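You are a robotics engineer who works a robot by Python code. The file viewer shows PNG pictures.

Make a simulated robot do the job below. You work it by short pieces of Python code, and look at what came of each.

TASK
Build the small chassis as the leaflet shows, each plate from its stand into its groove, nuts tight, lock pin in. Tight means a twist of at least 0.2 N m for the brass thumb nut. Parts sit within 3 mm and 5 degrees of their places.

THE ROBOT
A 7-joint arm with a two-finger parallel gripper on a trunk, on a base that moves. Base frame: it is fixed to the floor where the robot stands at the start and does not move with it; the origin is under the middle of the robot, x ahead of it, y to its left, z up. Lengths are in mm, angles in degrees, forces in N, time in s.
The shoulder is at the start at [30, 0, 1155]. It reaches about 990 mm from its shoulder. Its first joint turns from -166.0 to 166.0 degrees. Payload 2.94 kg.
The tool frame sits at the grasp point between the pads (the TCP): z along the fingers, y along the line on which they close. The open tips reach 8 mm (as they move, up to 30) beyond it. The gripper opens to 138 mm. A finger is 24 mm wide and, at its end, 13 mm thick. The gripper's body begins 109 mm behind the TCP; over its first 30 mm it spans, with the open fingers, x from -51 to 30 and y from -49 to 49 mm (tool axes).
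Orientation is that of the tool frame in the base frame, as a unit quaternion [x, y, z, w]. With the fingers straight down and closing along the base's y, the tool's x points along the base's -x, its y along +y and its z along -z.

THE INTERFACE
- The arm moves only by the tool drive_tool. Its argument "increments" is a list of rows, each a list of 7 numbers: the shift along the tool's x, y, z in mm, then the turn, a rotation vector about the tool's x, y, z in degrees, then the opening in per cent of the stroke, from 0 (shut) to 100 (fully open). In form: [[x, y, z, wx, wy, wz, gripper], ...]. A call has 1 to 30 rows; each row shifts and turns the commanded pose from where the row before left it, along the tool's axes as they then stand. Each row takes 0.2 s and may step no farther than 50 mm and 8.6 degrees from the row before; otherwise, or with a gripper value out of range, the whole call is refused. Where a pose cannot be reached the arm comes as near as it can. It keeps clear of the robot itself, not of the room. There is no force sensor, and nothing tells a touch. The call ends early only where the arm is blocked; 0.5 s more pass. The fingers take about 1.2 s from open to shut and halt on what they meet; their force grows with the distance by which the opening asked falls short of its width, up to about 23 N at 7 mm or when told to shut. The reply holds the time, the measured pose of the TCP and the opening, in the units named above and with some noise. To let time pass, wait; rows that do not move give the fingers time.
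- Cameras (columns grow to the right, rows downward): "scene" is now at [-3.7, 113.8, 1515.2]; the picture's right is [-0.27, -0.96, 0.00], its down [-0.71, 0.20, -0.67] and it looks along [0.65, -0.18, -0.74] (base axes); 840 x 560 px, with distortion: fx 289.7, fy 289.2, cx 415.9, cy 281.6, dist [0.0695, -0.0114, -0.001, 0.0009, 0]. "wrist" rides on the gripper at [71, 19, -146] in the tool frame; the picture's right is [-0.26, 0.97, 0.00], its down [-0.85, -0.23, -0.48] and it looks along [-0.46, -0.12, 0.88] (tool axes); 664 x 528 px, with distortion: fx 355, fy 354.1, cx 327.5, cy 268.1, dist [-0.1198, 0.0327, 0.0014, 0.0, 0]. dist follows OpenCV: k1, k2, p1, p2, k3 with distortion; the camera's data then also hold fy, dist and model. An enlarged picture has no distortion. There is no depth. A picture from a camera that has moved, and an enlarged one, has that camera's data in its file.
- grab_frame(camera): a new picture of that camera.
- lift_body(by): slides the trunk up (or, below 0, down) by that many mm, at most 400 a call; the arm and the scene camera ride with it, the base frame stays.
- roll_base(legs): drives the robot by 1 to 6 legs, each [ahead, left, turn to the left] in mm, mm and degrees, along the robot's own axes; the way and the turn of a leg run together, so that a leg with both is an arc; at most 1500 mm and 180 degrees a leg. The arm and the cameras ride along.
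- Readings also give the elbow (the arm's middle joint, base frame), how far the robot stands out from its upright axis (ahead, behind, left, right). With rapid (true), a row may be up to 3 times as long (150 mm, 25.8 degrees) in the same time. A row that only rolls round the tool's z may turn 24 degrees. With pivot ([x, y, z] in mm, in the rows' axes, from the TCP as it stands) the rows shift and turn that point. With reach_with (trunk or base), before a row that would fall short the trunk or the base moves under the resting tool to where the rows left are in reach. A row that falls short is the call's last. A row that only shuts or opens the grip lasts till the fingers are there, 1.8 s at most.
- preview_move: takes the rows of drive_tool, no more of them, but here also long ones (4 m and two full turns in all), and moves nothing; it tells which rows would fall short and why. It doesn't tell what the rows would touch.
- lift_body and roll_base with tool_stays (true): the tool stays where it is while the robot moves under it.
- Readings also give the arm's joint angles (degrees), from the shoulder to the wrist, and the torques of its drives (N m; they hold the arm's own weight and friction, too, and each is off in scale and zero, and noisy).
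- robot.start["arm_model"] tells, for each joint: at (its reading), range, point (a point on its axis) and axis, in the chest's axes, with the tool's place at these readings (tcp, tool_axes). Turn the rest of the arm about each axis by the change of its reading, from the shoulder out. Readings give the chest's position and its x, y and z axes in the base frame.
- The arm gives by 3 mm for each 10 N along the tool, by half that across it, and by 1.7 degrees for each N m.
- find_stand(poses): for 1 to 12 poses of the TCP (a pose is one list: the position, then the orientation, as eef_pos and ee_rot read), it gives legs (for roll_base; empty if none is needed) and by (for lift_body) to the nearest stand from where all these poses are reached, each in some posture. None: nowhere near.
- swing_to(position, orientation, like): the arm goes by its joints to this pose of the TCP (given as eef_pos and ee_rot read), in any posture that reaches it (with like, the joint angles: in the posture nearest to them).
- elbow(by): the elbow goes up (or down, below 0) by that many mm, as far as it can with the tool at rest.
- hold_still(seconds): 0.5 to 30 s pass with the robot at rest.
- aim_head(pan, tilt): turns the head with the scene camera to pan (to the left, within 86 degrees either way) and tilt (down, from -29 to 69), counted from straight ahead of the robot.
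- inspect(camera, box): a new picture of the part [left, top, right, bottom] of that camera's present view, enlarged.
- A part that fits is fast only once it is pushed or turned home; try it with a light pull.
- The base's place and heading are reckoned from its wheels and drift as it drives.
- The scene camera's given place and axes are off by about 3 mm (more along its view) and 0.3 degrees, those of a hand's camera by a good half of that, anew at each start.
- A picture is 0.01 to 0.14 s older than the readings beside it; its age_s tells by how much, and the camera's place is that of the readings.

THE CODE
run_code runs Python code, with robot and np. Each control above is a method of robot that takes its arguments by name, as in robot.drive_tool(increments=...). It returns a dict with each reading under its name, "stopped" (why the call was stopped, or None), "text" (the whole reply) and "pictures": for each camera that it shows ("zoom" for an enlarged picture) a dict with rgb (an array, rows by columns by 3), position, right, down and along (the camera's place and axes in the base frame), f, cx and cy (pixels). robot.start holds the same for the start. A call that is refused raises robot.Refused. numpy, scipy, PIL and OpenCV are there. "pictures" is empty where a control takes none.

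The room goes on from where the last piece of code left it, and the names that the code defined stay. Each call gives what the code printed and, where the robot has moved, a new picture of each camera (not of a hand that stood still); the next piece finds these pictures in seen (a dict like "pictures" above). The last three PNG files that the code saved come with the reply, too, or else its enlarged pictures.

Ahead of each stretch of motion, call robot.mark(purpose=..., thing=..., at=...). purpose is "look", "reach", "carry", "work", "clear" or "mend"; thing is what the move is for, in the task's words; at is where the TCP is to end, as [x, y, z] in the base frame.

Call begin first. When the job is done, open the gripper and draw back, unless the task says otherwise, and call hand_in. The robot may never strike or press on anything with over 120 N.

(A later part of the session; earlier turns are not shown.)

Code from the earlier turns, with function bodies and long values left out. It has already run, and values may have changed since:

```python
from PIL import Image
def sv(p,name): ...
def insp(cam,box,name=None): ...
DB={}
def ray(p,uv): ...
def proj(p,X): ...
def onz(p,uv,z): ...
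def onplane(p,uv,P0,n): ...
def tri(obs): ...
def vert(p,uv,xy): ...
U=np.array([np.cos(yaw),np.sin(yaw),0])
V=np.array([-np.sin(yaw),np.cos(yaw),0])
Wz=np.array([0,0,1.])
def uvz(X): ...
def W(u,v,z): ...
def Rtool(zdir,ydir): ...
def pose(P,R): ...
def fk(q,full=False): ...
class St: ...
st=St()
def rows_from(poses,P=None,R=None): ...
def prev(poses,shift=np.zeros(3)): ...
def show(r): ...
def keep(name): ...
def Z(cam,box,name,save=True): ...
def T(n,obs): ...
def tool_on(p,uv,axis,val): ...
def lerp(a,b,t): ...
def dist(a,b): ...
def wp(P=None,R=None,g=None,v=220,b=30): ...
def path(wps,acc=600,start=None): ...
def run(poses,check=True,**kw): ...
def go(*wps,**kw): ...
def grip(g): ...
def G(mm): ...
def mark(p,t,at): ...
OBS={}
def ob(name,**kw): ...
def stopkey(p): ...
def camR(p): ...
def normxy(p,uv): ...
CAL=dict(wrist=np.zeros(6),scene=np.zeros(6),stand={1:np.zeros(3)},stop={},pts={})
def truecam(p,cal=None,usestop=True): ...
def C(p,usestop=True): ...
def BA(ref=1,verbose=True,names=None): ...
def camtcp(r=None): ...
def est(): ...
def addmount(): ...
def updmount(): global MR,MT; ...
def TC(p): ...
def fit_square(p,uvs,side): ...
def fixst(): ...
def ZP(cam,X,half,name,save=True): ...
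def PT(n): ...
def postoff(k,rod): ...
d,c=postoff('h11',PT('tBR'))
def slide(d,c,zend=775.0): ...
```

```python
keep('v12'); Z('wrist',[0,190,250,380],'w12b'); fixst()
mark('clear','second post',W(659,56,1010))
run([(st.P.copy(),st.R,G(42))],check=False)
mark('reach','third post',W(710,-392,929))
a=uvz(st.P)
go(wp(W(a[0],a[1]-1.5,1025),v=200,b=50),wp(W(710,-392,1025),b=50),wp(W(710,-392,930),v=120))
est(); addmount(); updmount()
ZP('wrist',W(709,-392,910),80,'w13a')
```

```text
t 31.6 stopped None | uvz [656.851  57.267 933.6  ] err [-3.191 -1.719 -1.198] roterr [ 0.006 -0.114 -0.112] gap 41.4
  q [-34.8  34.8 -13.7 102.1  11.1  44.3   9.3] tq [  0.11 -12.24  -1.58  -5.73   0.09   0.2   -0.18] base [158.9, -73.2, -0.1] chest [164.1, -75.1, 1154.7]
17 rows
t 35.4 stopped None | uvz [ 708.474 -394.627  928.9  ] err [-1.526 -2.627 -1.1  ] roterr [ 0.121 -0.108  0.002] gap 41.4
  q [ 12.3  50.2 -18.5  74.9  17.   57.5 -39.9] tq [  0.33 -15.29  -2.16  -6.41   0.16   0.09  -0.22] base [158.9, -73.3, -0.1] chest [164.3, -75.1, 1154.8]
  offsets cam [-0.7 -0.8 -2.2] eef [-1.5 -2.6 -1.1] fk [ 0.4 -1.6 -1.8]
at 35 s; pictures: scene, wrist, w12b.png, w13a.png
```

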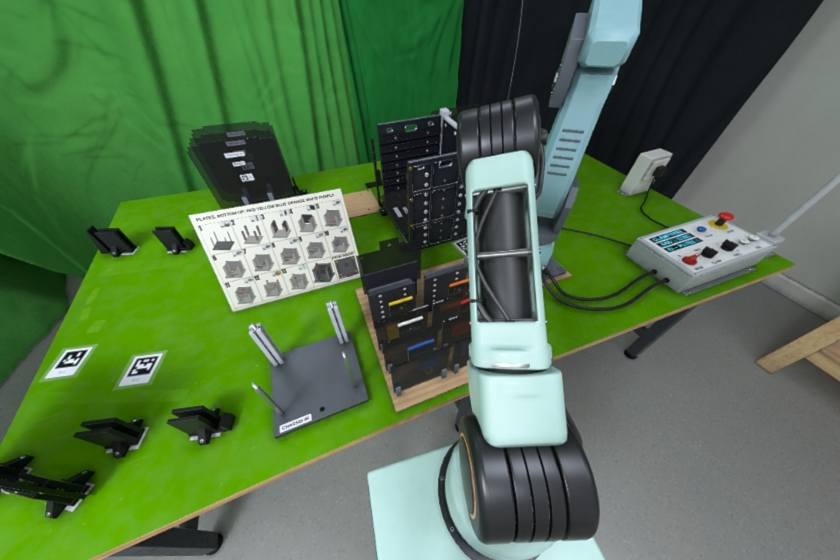

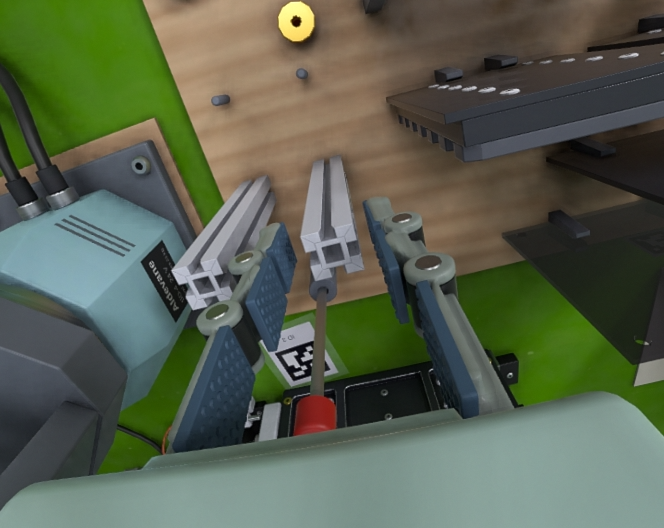

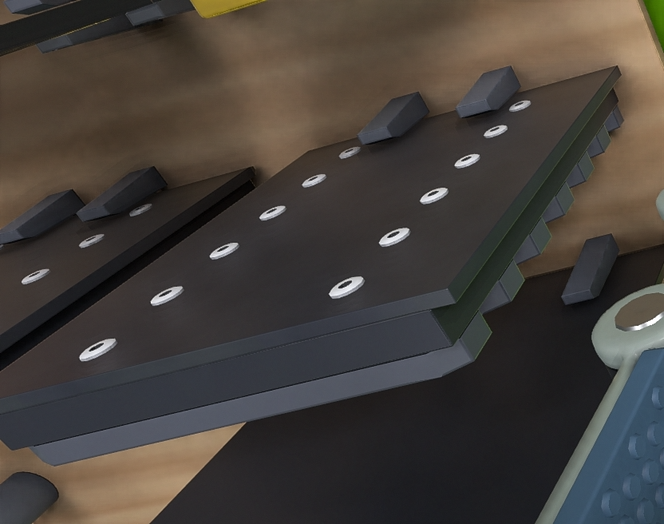

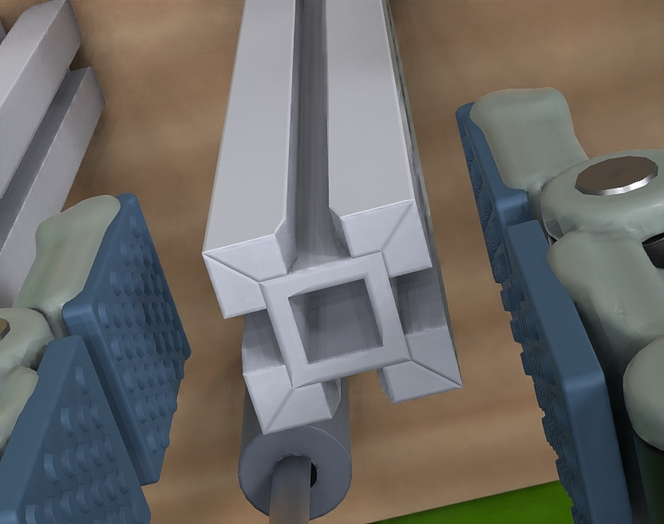

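```python
keep('v13'); Z('wrist',[375,40,560,185],'w13b'); fixst()
c=fit_square(TC('w13a'),[(202,251),(413,198),(463,388),(263,433)],24); m=c.mean(0); print(m)
ob('pBL',w13a=(335,320)); ob('nut3',v13_w=(296.3,21.5))
P=st.P+st.R@np.array([m[0]+0.8,m[1]+0.3,0])
run([(P,st.R,G(32)),(P,st.R,0.)],check=False)
mark('carry','third post',W(509,232,1120))
a=uvz(st.P)
go(wp(W(a[0],a[1],1145),v=200,b=70),wp(W(509.5,233,1145),b=20),wp(W(509.5,233,1120),v=80))
est(); addmount(); updmount()
ZP('wrist',W(505,232,955),50,'w14a'); ZP('scene',W(509,232,955),30,'s14a')
```

```text
[ 1.312  2.108 -0.362]
t 36.1 stopped None | uvz [ 707.312 -390.575  928.3  ] err [-0.576 -0.984 -1.7  ] roterr [ 0.127 -0.222  0.002] gap 23.9
  q [ 12.1  49.6 -18.5  76.   17.   57.  -39.9] tq [  0.81 -14.45  -1.95  -6.61   0.14   0.2   -0.23] base [158.9, -73.3, -0.1] chest [164.2, -75.1, 1154.8]
22 rows
t 40.9 stopped None | uvz [ 507.149  232.251 1118.9  ] err [-2.351 -0.749 -1.1  ] roterr [ 0.121 -0.108  0.002] gap 23.9
  q [-50.6  14.7   1.3  98.   -0.4  67.1  45.9] tq [  0.65 -10.09  -0.39  -7.43   0.26   0.17  -0.25] base [158.9, -73.3, -0.1] chest [164.3, -75.1, 1154.9]
  offsets cam [-1.1 -0.6 -1.8] eef [-2.4 -0.7 -1.1] fk [-0.4 -0.5 -1. ]
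at 41 s; pictures: scene, wrist, w13b.png, w14a.png, s14a.png
```

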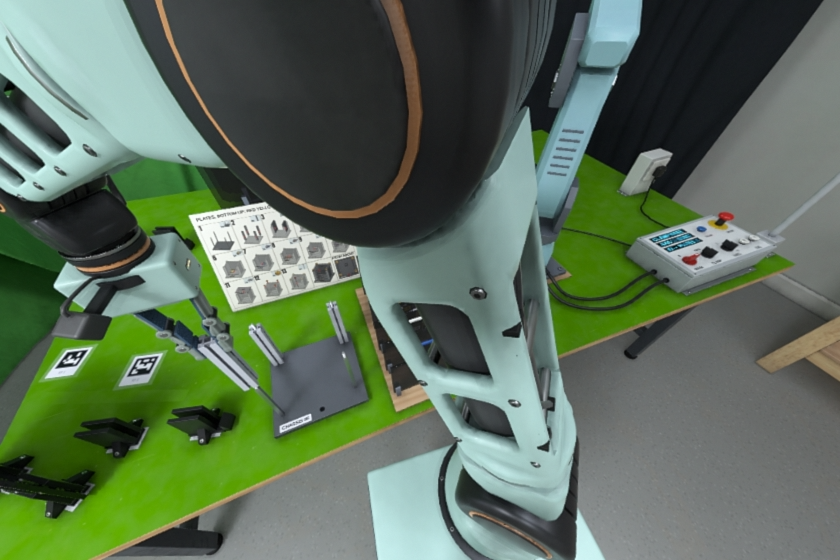

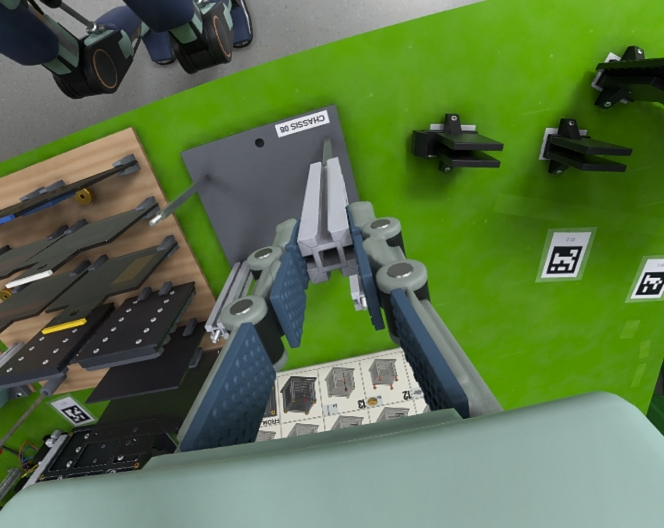

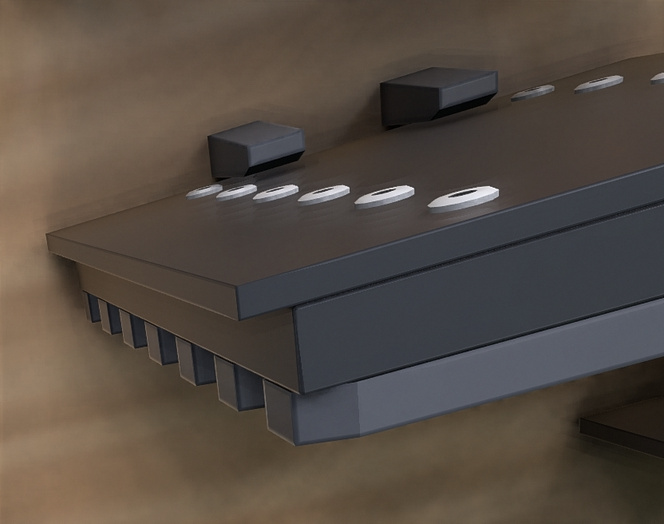

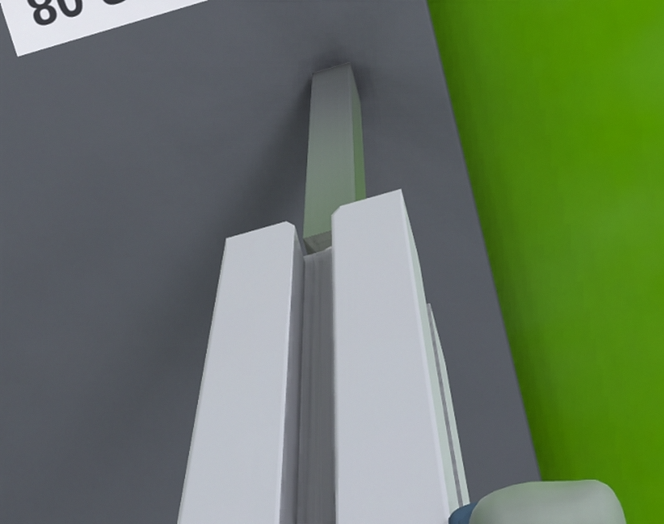

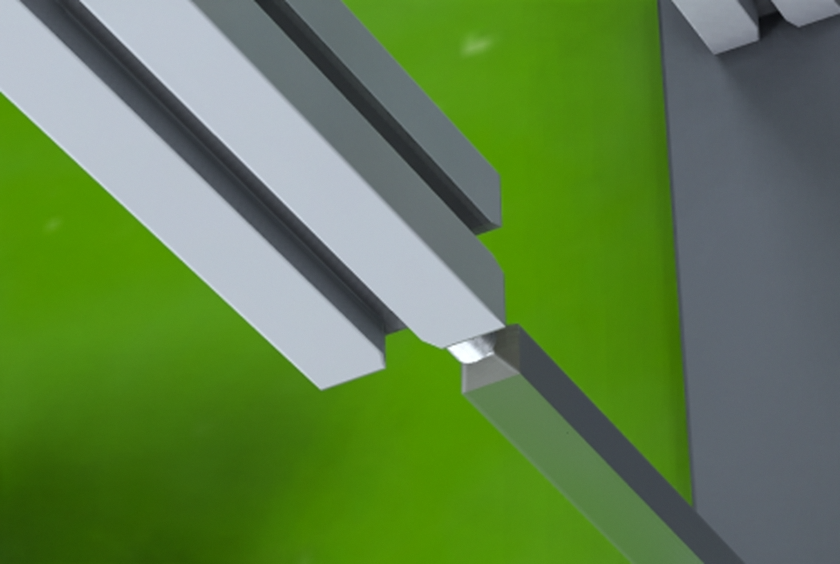

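```python
keep('v14'); Z('wrist',[140,95,345,235],'w14b'); fixst()
ob('h14a',w14a=(401,189),s14a=(321,390)); ob('h14b',w14a=(225,239),s14a=(505,326))
ob('clab2',w14a=(18,56)); ob('shFLb',s14a=(519,373),w14a=(304,236)); ob('shFLc',s14a=(518,324),w6d=(471,55))
ob('ftFLa',w14a=(351,65),s1a=(312,469)); ob('ftFLb',w14a=(313,76),s1a=(325,464))
BA(verbose=['tF','h14','shFL','ftFL'])
d,c=postoff('h14',PT('shFLb')+[3.9,3.9,23])
```

```text
cost 34.770112619962205 wrist [-0.513  0.304  0.755 -0.102 -0.115  0.119] +- [1.53  1.497 2.235 0.078 0.062 0.057] 
scene [-2.268  1.015 -3.486  0.003 -0.163  0.17 ] +- [1.689 1.723 2.22  0.087 0.073 0.056] {0: array([-5.284,  2.056,  0.004]), 1: array([0., 0., 0.])}
big []
tFL [508.7 232.3 953.8] [2.2 1.7 2.8]
tFR [508.3  56.  953.2] [1.7 1.6 2.1]
h14a [496.2 244.3 958.5] [1.8 1.6 2.4]
h14b [496.1 220.3 958.8] [1.8 1.6 2.4]
shFLb [504.2 228.5 931.2] [1.8 1.6 2.4]
shFLc [513.3 229.1 929.2] [1.8 1.6 2.2]
ftFLa [505.5 236.5 775.1] [1.9 1.6 2.7]
ftFLb [505.4 228.5 775.7] [1.9 1.6 2.7]
need [-0.037  0.099 -4.497]
at 41 s; pictures: w14b.png
```

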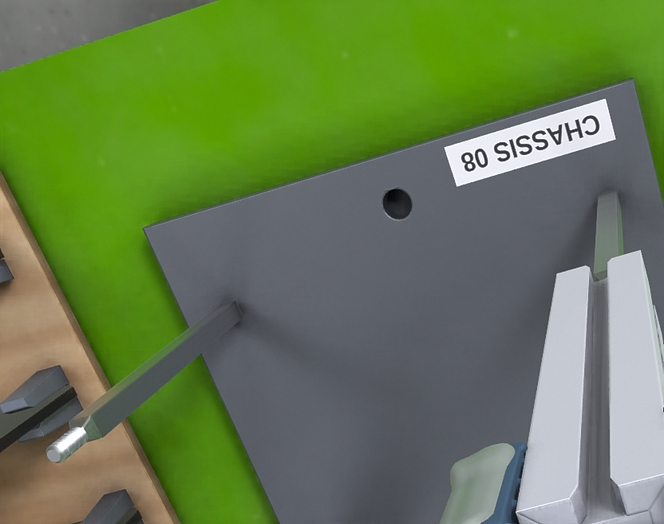

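```python
ob('hole',w14b=(397.5,204)); ob('cFR',w14b=(143,227)); ob('cFL',w14b=(633,79),s1a=(285,543),s0i=(402,545)); ob('tFR',w14b=(54,454)); ob('clab1',w14b=(444,146)); 
slide(np.array([0.5,0,0]),c,775.5)
ZP('scene',W(509,232,860),55,'s15a')
```

```text
14 rows
t 44.0 stopped None | uvz [508.132 231.136 936.9  ] err [-1.868 -1.864  0.077] roterr [ 0.127 -0.222  0.002] gap 23.9
  q [-50.4  29.4   1.6 109.9  -1.3  40.5  46.6] tq [ 0.23 -9.5  -0.36 -5.03  0.17 -0.45 -0.23] base [158.9, -73.2, -0.1] chest [163.9, -75.3, 1155.0]
  offsets cam [-0.9 -0.4  0.8] eef [-1.9 -1.9  0.1] fk [-1.2 -0.5  0.1]
at 44 s; pictures: scene, wrist, s15a.png
```

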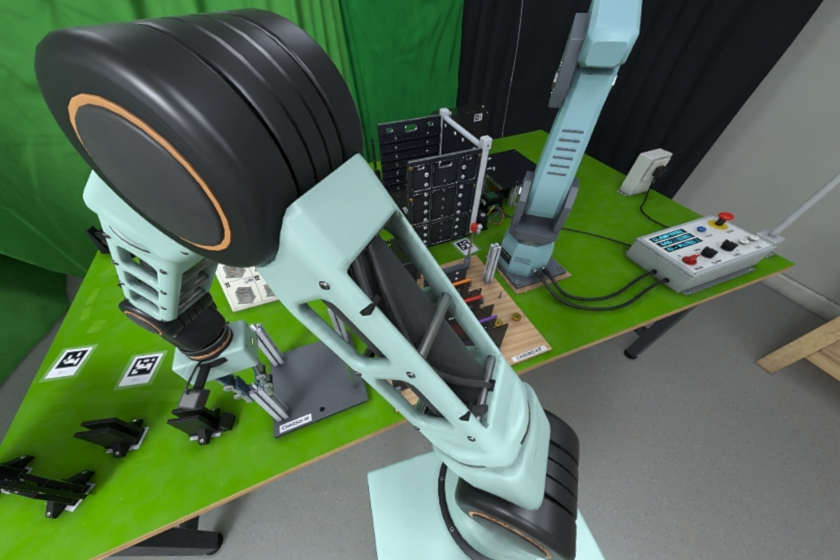

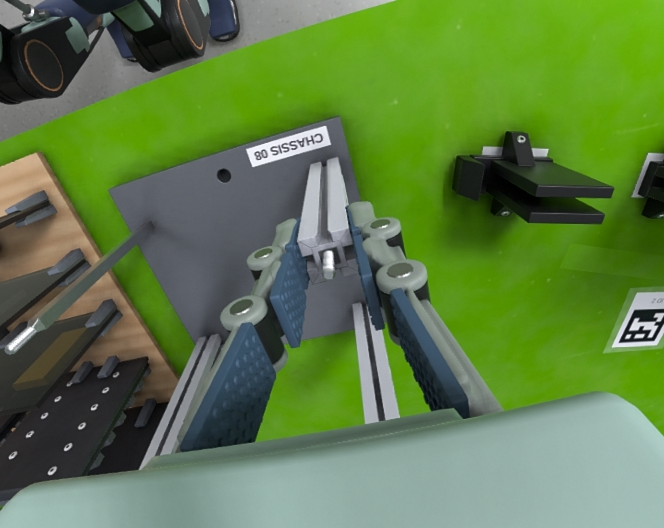

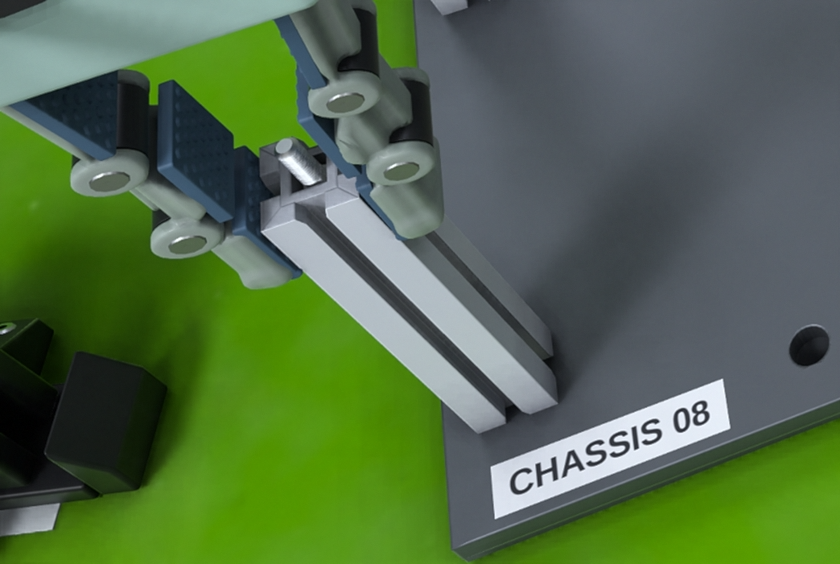

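```python
keep('v15'); fixst()
ob('tFL',s15a=(283,147)); ob('hole',s15a=(809,346),v15_w=(223.5,175.5))
DB['v0_s']=dict(robot.start['pictures']['scene'],cam='scene',stand=0)
for a,b in [((541,82),(549,105)),((560,3),(573,15)),((522,146),(527,175)),((507,176),(513,208)),((563,45),(577,68)),((566,157),(577,183))]:
    X,e=tri([(C('v0_s'),a),(C('v1_s'),b)]); print(uvz(X),e)
X,e=tri([(C('s0h'),(783,235)),(C('s1b'),(566,112))]); print(uvz(X),e)
X,e=tri([(C('s0e'),(738,104)),(C('s1b'),(645,206))]); print(uvz(X),e)
```

```text
[ 791.89 -576.01 1267.44] [0.899 0.899]
[ 828.611 -598.877 1417.304] [0.767 0.767]
[ 758.575 -542.802 1113.603] [0.18 0.18]
[ 714.192 -481.823 1050.49 ] [3.969 3.969]
[ 684.4   -513.608 1365.427] [1.796 1.796]
[ 777.365 -769.045 1028.653] [1.077 1.077]
[ 767.177 -546.889  910.995] [0.483 0.483]
[ 694.747 -533.69   920.133] [0.065 0.065]
at 44 s; pictures: none, as the robot has not moved
```

```python
Z('scene',[490,130,610,290],'s15b'); fixst()
def crop(n,box,s,name):
    im=Image.fromarray(np.array(DB[n]['rgb']).astype(np.uint8)).crop(box); im=im.resize((im.width*s,im.height*s),Image.BICUBIC); im.save(name)
crop('v0_s',(480,0,640,260),4,'c0.png'); crop('v1_s',(490,0,650,290),4,'c1.png')
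```

```text
at 44 s; pictures: s15b.png, c0.png, c1.png
```

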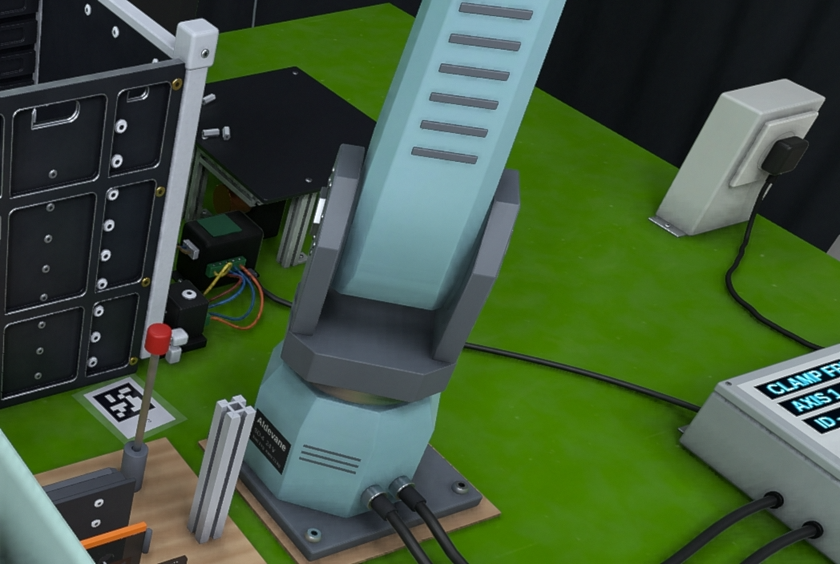

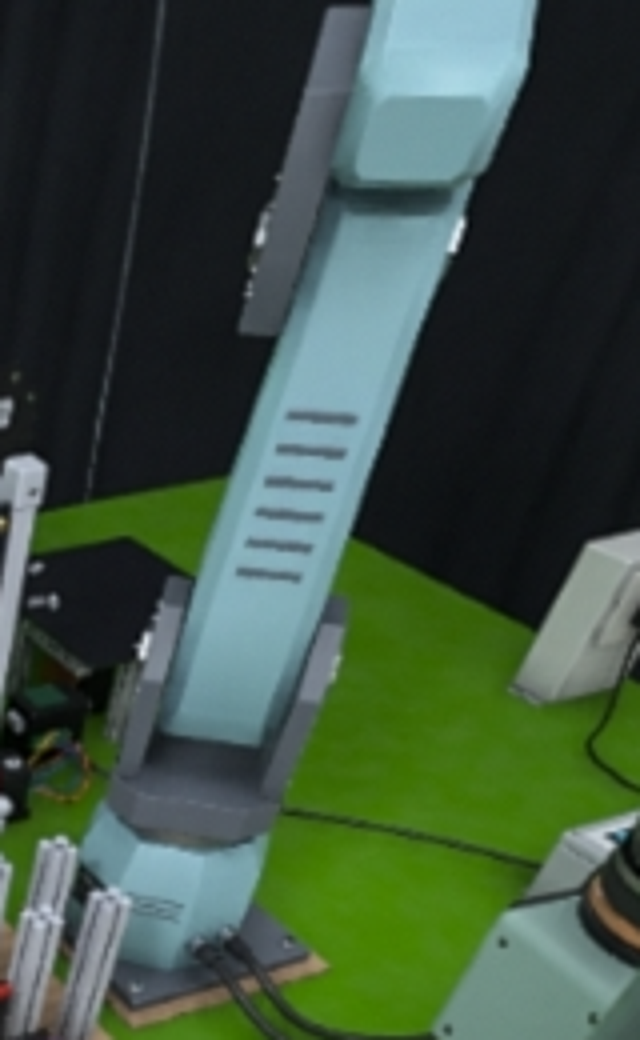

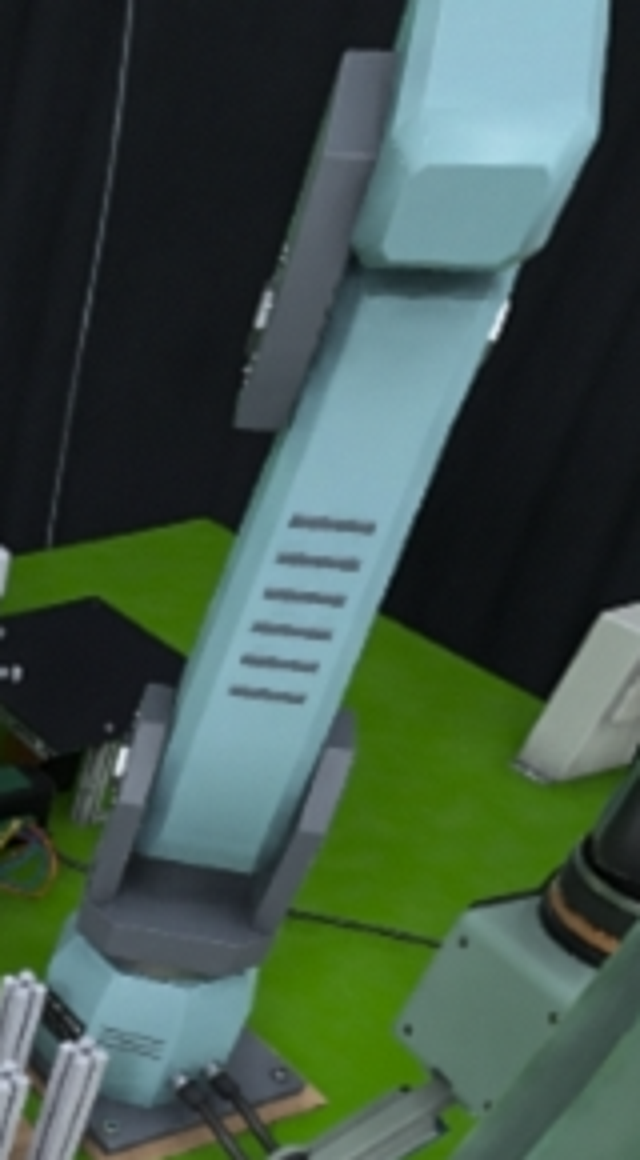

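```python
f0=lambda x,y:(480+x/4-0.375,y/4-0.375); f1=lambda x,y:(490+x/4-0.375,y/4-0.375)
for n,a,b in [('elbow box TL',(378,96),(413,166)),('elbow box BL',(360,182),(390,255)),('elbow box TR',(483,97),(543,166)),('plate low L',(238,332),(235,427)),('plate top L',(328,7),(346,50)),('plate mid',(303,94),(327,154)),('yoke top L',(167,577),(146,686)),('yoke low',(122,773),(95,897)),('disc',(108,800),(78,925)),('disc front',(135,812),(115,935)),('vent',(238,571),(231,690))]:
    X,e=tri([(C('v0_s'),f0(*a)),(C('v1_s'),f1(*b))]); print(n,uvz(X).round(0),e.round(1))
```

```text
elbow box TL [ 691. -534. 1399.] [0.2 0.2]
elbow box BL [ 720. -570. 1358.] [1.3 1.3]
elbow box TR [ 668. -586. 1397.] [0. 0.]
plate low L [ 755. -539. 1279.] [0.3 0.3]
plate top L [ 814. -590. 1422.] [0.2 0.2]
plate mid [ 716. -505. 1401.] [1.5 1.5]
yoke top L [ 798. -573. 1100.] [0. 0.]
yoke low [ 753. -542.  955.] [0.2 0.2]
disc [ 754. -535.  929.] [0.2 0.2]
disc front [ 748. -567.  913.] [2.4 2.4]
vent [ 717. -567. 1136.] [0.2 0.2]
at 44 s; pictures: none, as the robot has not moved
```

```python
mark('clear','third post',W(509,232,1010))
run([(st.P.copy(),st.R,G(42))],check=False)
mark('reach','fourth post',W(709,-457,930))
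a=uvz(st.P)
go(wp(W(a[0],a[1],1025),v=200,b=50),wp(W(680,-380,1025),b=50),wp(W(708.5,-455.5,990),b=25,v=150),wp(W(708.5,-455.5,930),v=100))
est(); addmount(); updmount()
ZP('wrist',W(709,-457,910),80,'w16a')
```

```text
t 44.8 stopped None | uvz [508.971 232.352 934.5  ] err [-1.029 -0.648 -2.323] roterr [ 0.127 -0.222  0.002] gap 41.8
  q [-50.4  29.5   1.6 110.   -1.3  40.2  46.6] tq [  0.41 -11.4   -0.33  -5.11   0.16   0.11  -0.18] base [158.9, -73.2, -0.1] chest [163.6, -75.2, 1155.5]
24 rows
t 50.0 stopped None | uvz [ 707.579 -456.503  928.3  ] err [-0.921 -1.003 -1.7  ] roterr [0.    0.    0.002] gap 41.8
  q [ 21.3  54.8 -13.4  64.6  12.4  61.9 -41.3] tq [  0.3  -16.29  -1.61  -6.76   0.18   0.02  -0.25] base [158.9, -73.3, -0.1] chest [163.8, -75.3, 1155.6]
  offsets cam [-1.  -1.2 -1.1] eef [-0.9 -1.  -1.7] fk [-1.5 -1.6 -1.3]
at 50 s; pictures: scene, wrist, w16a.png
```

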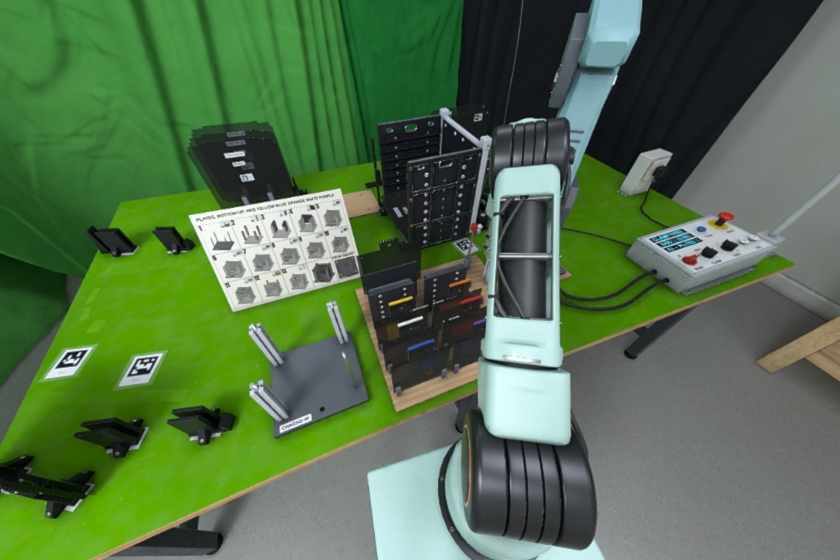

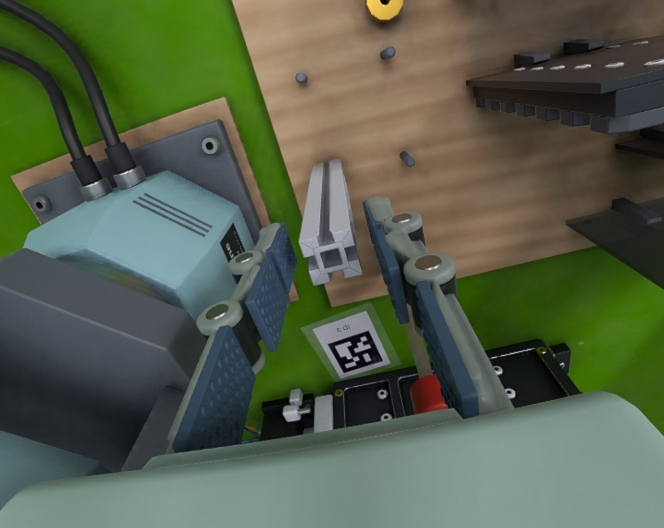

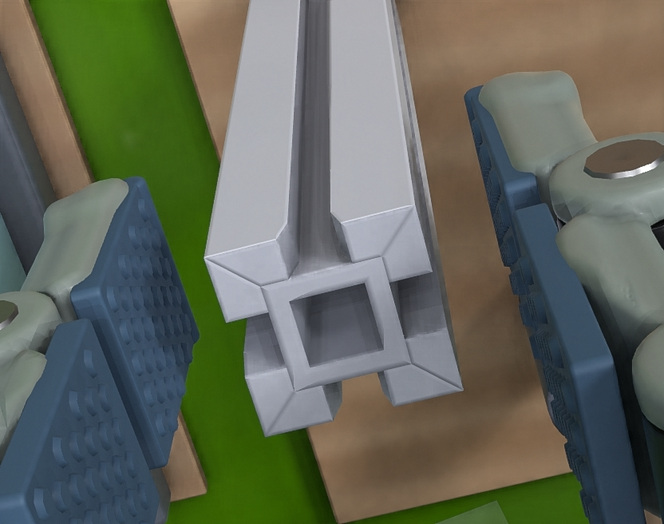

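```python
keep('v16'); Z('wrist',[455,20,664,160],'w16b'); fixst()
c=fit_square(TC('w16a'),[(204,257),(415,204),(464,391),(266,437)],24); m=c.mean(0); print(m)
ob('pBR',w16a=(336,325))
P=st.P+st.R@np.array([m[0]+0.8,m[1]+0.3,0])
run([(P,st.R,G(32)),(P,st.R,0.)],check=False)
mark('carry','fourth post',W(509,57,1120))
a=uvz(st.P)
go(wp(W(a[0],a[1],985),v=120,b=20),wp(W(680,-395,1148),v=200,b=50),wp(W(509.5,57.5,1148),b=20),wp(W(509.5,57.5,1120),v=80))
est(); addmount(); updmount()
ZP('wrist',W(505,56,955),50,'w17a'); ZP('scene',W(509,56,955),30,'s17a')
```

```text
[-0.739  0.825 -0.483]
t 50.7 stopped None | uvz [ 707.612 -456.204  928.   ] err [-0.827 -1.83  -2.   ] roterr [0.    0.    0.123] gap 24.1
  q [ 21.2  54.6 -13.4  64.9  12.4  61.8 -41.2] tq [  0.77 -15.55  -1.71  -7.15   0.11   0.17  -0.17] base [158.9, -73.3, -0.1] chest [163.7, -75.3, 1155.6]
20 rows
t 55.6 stopped None | uvz [ 508.123   55.175 1121.   ] err [-1.377 -2.325  1.   ] roterr [0.    0.    0.002] gap 24.1
  q [-41.2  -0.9  -9.7 117.2  -0.2  63.7  25.4] tq [ 0.68 -6.16 -0.57 -7.45  0.25  0.13 -0.24] base [158.9, -73.3, -0.1] chest [163.7, -75.3, 1155.9]
  offsets cam [-1.4 -1.1 -0.2] eef [-1.4 -2.3  1. ] fk [-1.5 -2.  -0.1]
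at 56 s; pictures: scene, wrist, w16b.png, w17a.png, s17a.png
```

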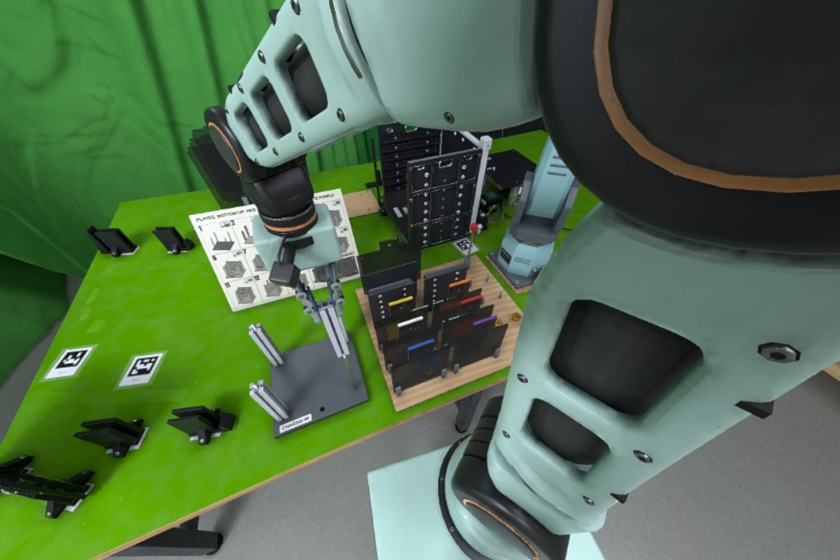

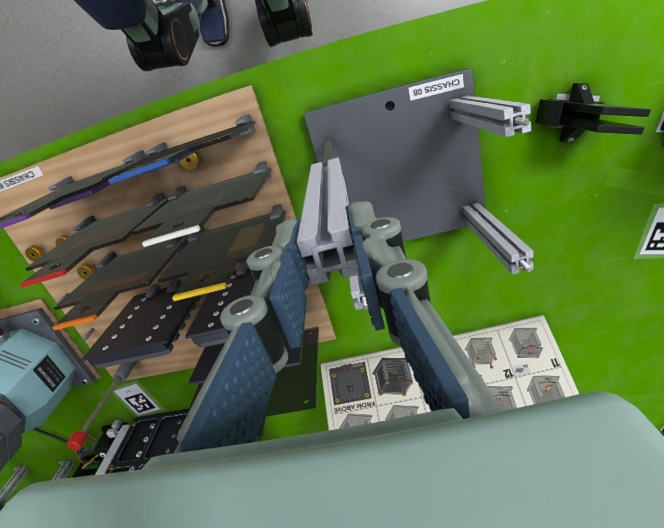

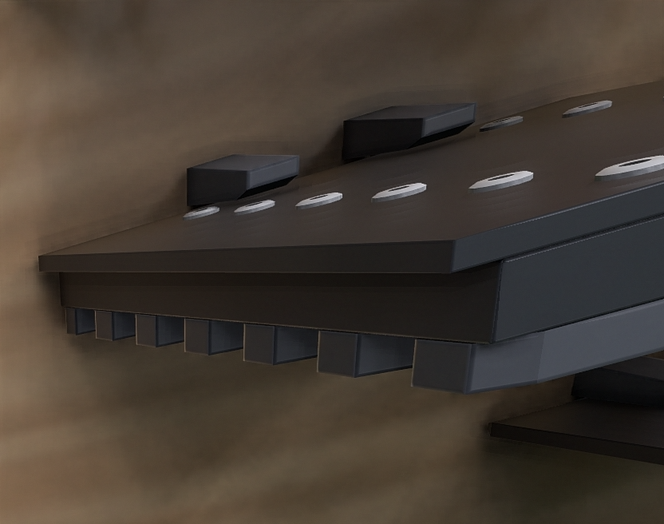

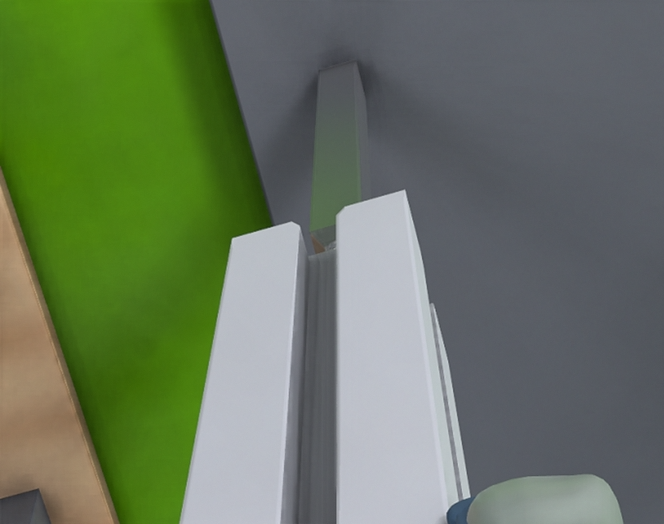

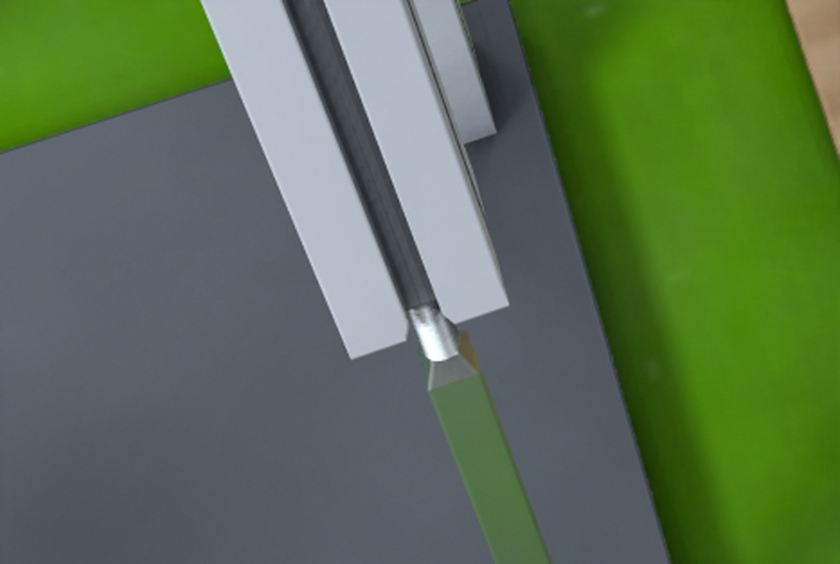

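```python
keep('v17'); Z('wrist',[30,110,250,320],'w17b'); fixst()
ob('h17a',w17a=(404,190),s17a=(352,358)); ob('h17b',w17a=(231,239),s17a=(509,304))
ob('shFRa',s17a=(429,391),w6c=(273,235)); ob('shFRb',s17a=(480,374),w17a=(310,234)); ob('ftFRa',w17a=(357,61),w6c=(594,281)); ob('ftFRb',w17a=(319,71),s1a=(600,361))
ob('hole',v17_w=(390,105.3))
BA(verbose=['tF','h17','shFR','ftFR'])
d,c=postoff('h17',(PT('shFRb')+PT('shFRa'))/2+[3.9,0,23])
assert np.abs(d[:2]).max()<1.5
slide(d*0.8,c,775.5)
ZP('scene',W(509,56,860),55,'s18a')
```

```text
cost 45.31508402804284 wrist [-0.474  0.292  0.601 -0.115 -0.11   0.109] +- [1.526 1.497 2.218 0.074 0.06  0.054] 
scene [-2.452  1.214 -3.315  0.026 -0.165  0.157] +- [1.678 1.712 2.203 0.083 0.07  0.053] {0: array([-5.261,  2.046, -0.006]), 1: array([0., 0., 0.])}
big []
tFL [507.9 232.1 954.8] [2.  1.7 2.7]
tFR [508.3  56.  953.2] [1.7 1.6 2.1]
h17a [497.   68.  959.3] [1.9 1.6 2.7]
h17b [497.   44.  959.4] [1.9 1.6 2.6]
shFRa [505.1  60.2 929. ] [1.7 1.6 2.2]
shFRb [505.5  52.3 927.9] [1.9 1.6 2.7]
ftFRa [504.8  61.  777.6] [1.8 1.6 2.5]
ftFRb [504.6  52.9 777.7] [1.9 1.6 3.3]
need [ 0.239  0.213 -7.869]
14 rows
t 58.7 stopped None | uvz [508.067  56.489 937.3  ] err [-1.625 -1.182  1.139] roterr [0.    0.    0.123] gap 24.1
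  q [-41.5  18.3 -11.1 130.    6.4  32.3  19.2] tq [ 1.34 -7.2  -0.94 -5.53  0.1  -1.09 -0.26] base [158.9, -73.2, -0.1] chest [163.1, -75.4, 1155.5]
  offsets cam [-2.2 -1.5  1.1] eef [-1.6 -1.2  1.1] fk [-2.2 -1.9  0.6]
at 59 s; pictures: scene, wrist, w17b.png, s18a.png
```

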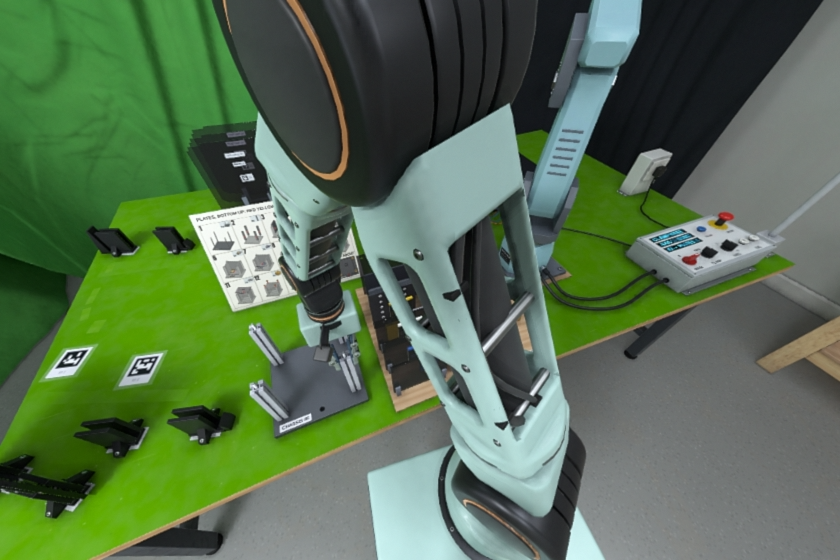

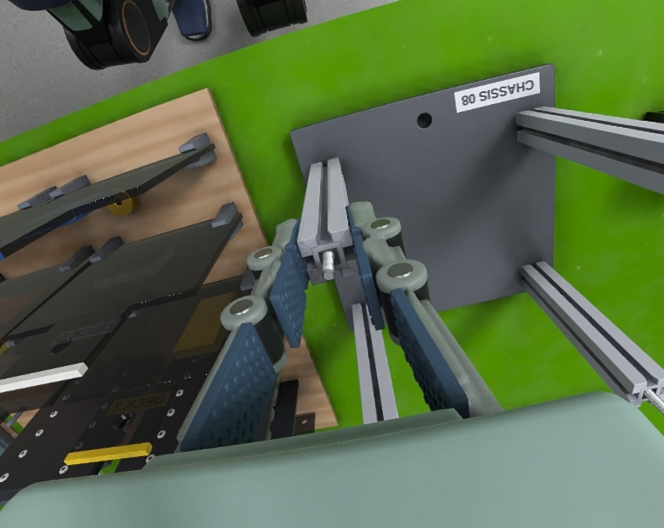

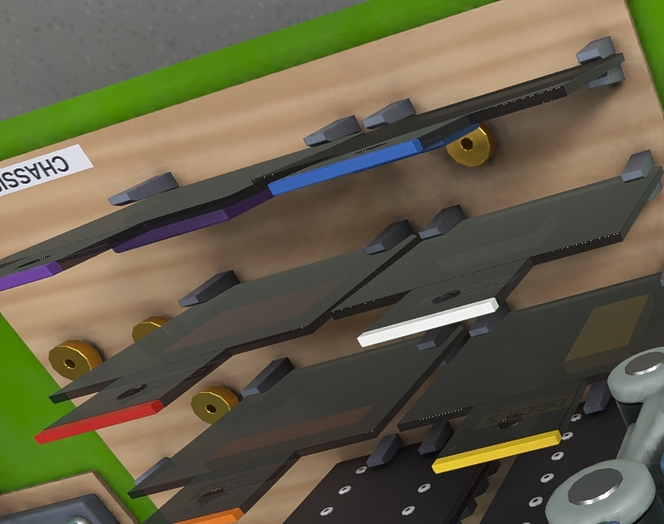

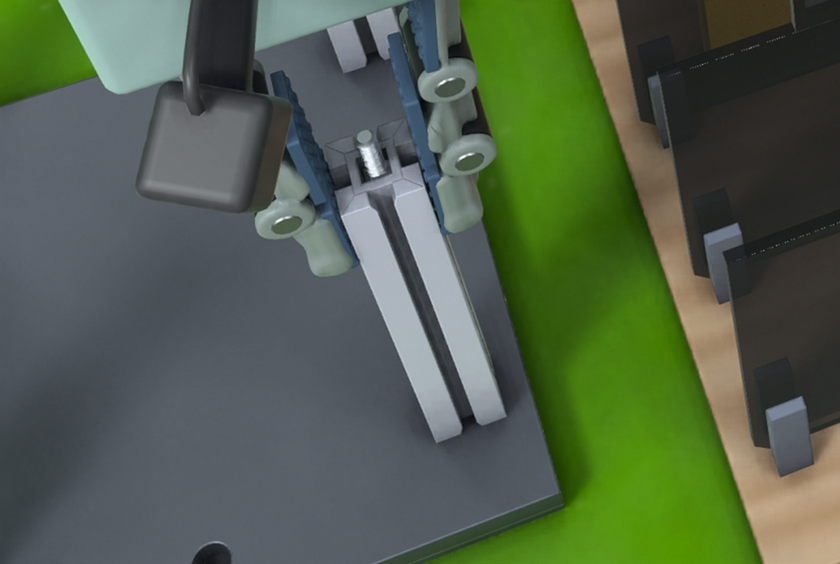

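```python
keep('v18'); fixst()
ob('tFR',s18a=(364,137))
ob('R_tRf',w13b=(237,287),w16b=(454,240),s0f=(586,145),w5e=(72,254)); ob('R_tRb',w13b=(239,320),w16b=(451,273))
ob('R_bRf',w13b=(47,235),w16b=(39,257),w2c=(22,144))
ob('R_blk',w13b=(303,394),w16b=(493,343)); ob('R_rib',w13b=(296,445),w16b=(471,393)); ob('R_rib2',w13b=(268,428),w16b=(412,385)); ob('R_cham',w13b=(361,436),w16b=(541,382))
ob('R_tLf',w2c=(559,157),w5e=(290,203),s0f=(163,252)); ob('R_bLf',w2c=(311,68),w5e=(411,102),w12b=(250,167))
ob('sb1',w13b=(463,197),w16b=(632,166)); ob('sb2',w13b=(385,196),w16b=(501,180))
ob('L_tLf',w12b=(449,288),w5e=(598,114),s0g=(217,461)); ob('L_bLf',w12b=(618,66),w5e=(636,39)); ob('L_tRf',w5e=(346,177),s0g=(635,354))
ob('Lb1',w12b=(346,287),w5e=(541,119),s0g=(323.5,468.5)); ob('Lb2',w12b=(98,349),w5e=(412,154),s0g=(539,412))
BA(verbose=['R_','L_','Lb','sb','bk','t'])
```

```text
cost 92.33334387290887 wrist [-0.511  0.288  0.476 -0.137 -0.127  0.122] +- [1.528 1.498 2.212 0.071 0.057 0.05 ] 
scene [-2.457  1.408 -3.416  0.054 -0.159  0.171] +- [1.67  1.71  2.197 0.081 0.068 0.052] {0: array([-5.247,  2.063, -0.003]), 1: array([0., 0., 0.])}
big [('R_tLf', 'w5e', np.float64(11.9)), ('R_tLf', 's0f', np.float64(6.1))]
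tFL [508.  232.  954.9] [2.  1.7 2.6]
tBL [659.  231.9 953.4] [1.8 1.6 2.2]
tFR [508.4  55.9 953.4] [1.7 1.6 2.1]
tBR [658.6  55.8 953.4] [1.8 1.6 2.1]
sb1 [ 660.6 -301.6  914.6] [1.7 1.6 2.1]
sb2 [ 660.6 -301.6  890.8] [1.7 1.6 2.1]
sb3 [ 660.8 -231.6  914.8] [1.8 1.6 2.1]
bk1 [734.8 -45.5 932.2] [3.5 1.6 3.4]
bk2 [ 739.2 -207.   927.7] [1.8 1.6 2.1]
top8a [647.6 243.2 937.2] [1.8 1.6 2.3]
R_tRf [ 661.4 -333.7  927. ] [1.7 1.6 2.1]
R_tRb [ 665.2 -334.2  928. ] [1.7 1.6 2.1]
R_bRf [ 661.7 -333.8  771.9] [1.8 1.7 2.5]
R_blk [ 676.  -327.3  927.7] [1.7 1.6 2.1]
R_rib [ 682.7 -328.2  925.9] [1.7 1.6 2.1]
R_rib2 [ 683.1 -327.7  913.2] [1.7 1.6 2.2]
R_cham [ 682.9 -321.   928.9] [1.7 1.6 2.1]
R_tLf [ 660.6 -200.3  929. ] [1.8 1.6 2.2]
R_bLf [ 661.8 -198.9  772.3] [1.8 1.6 2.2]
L_tLf [662.5 -37.  927.1] [1.8 1.6 2.2]
L_bLf [662.4 -36.6 771.6] [2.1 1.9 4.6]
L_tRf [ 659.9 -170.3  928.5] [1.9 1.7 2.3]
Lb1 [661.  -68.9 915.4] [1.8 1.6 2.2]
Lb2 [ 661.1 -139.4  914.9] [1.8 1.6 2.2]
at 59 s; pictures: none, as the robot has not moved
```

```python
del OBS['R_tLf']['w5e']
p=C('w16b')
for uvs in [[(412,385),(471,393)],[(317,371),(355,377)],[(244,359),(273,364)],[(184,350),(209,354)],[(135,342),(156,346)],[(96,336),(113,339)],[(65,331),(75,333)]]:
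    print([uvz(onplane(p,uv,W(0,-327.8,0),V)).round(1) for uv in uvs],[uvz(onplane(p,uv,W(683,0,0),U)).round(1) for uv in uvs])
Rm=Rtool(-Wz,-U)
mark('clear','fourth post',W(509,57,1010))
run([(st.P.copy(),st.R,G(42))],check=False)
mark('reach','left side panel',W(673.5,-102.5,925))
a=uvz(st.P)
go(wp(W(a[0],a[1],1020),v=200,b=40),wp(W(673.5,-102.5,1010),Rm,b=20),wp(W(673.5,-102.5,985),v=120))
est(); addmount(); updmount()
```

```text
[array([ 683. , -327.8,  913.3]), array([ 682.9, -327.8,  925.5])] [array([ 683. , -327.9,  913.4]), array([ 683. , -327.6,  925.2])]
[array([ 683.1, -327.8,  889.1]), array([ 683.1, -327.8,  899.6])] [array([ 683. , -328. ,  889.5]), array([ 683. , -328.1,  900.1])]
[array([ 682.9, -327.8,  865.3]), array([ 683. , -327.8,  875.4])] [array([ 683. , -327.6,  864.9]), array([ 683. , -327.9,  875.6])]
[array([ 682.9, -327.8,  840.8]), array([ 683. , -327.8,  851.7])] [array([ 683. , -327.6,  840.3]), array([ 683. , -327.7,  851.5])]
[array([ 682.7, -327.8,  816.3]), array([ 682.9, -327.8,  827.4])] [array([ 683. , -327.2,  815. ]), array([ 683. , -327.7,  827.1])]
[array([ 682.7, -327.8,  793. ]), array([ 682.8, -327.8,  803.7])] [array([ 683. , -327.1,  791.2]), array([ 683. , -327.4,  802.6])]
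[array([ 682.6, -327.8,  771.3]), array([ 682.7, -327.8,  778.7])] [array([ 683. , -326.8,  768.6]), array([ 683. , -327.1,  776.9])]
t 59.5 stopped None | uvz [510.253  57.153 935.6  ] err [ 0.561 -0.518 -0.561] roterr [ 0.006 -0.114  0.002] gap 41.5
  q [-41.3  18.4 -11.  129.9   6.5  32.1  19.1] tq [-0.03 -8.63 -0.89 -3.98  0.1   0.2  -0.15] base [158.9, -73.3, -0.1] chest [163.7, -75.2, 1155.3]
16 rows
t 63.1 stopped None | uvz [ 671.264 -102.882  985.7  ] err [-2.236 -0.382  0.7  ] roterr [-0.009  0.162  0.024] gap 41.5
  q [ -9.7  27.9  -5.4 102.7   3.4  49.8 -93.6] tq [ -0.28 -11.8   -0.84  -5.87   0.08   0.01  -0.15] base [158.9, -73.3, -0.1] chest [163.6, -75.2, 1155.7]
  offsets cam [-3.6 -0.3 -0.4] eef [-2.2 -0.4  0.7] fk [-4.  -0.3 -0.1]
at 63 s; pictures: scene, wrist
```

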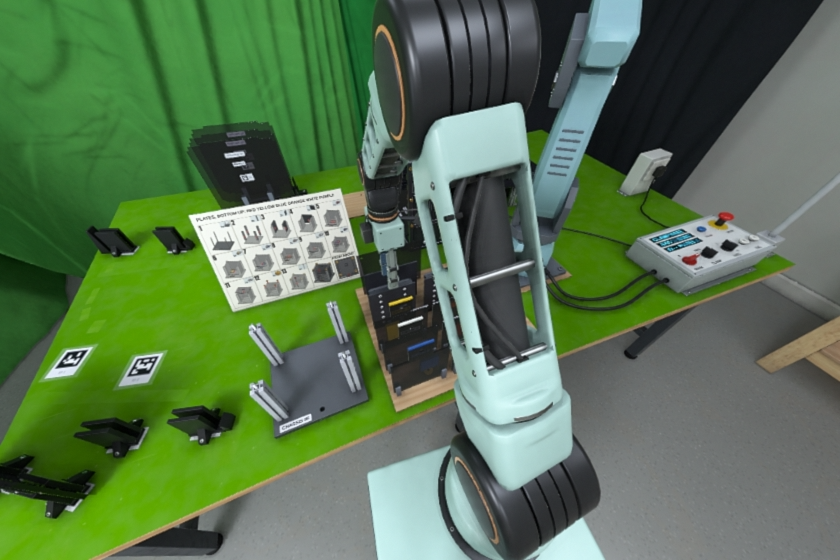

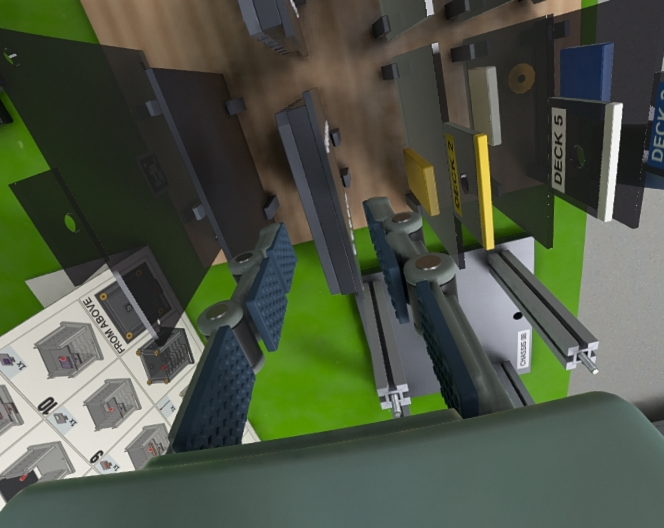

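```python
keep('v19'); Z('wrist',[230,70,400,310],'w19a'); Z('wrist',[360,280,620,430],'w19b'); Z('wrist',[430,30,650,260],'w19c'); Z('wrist',[0,20,240,350],'w19d',False); fixst()
```

```text
at 63 s; pictures: w19a.png, w19b.png, w19c.png
```

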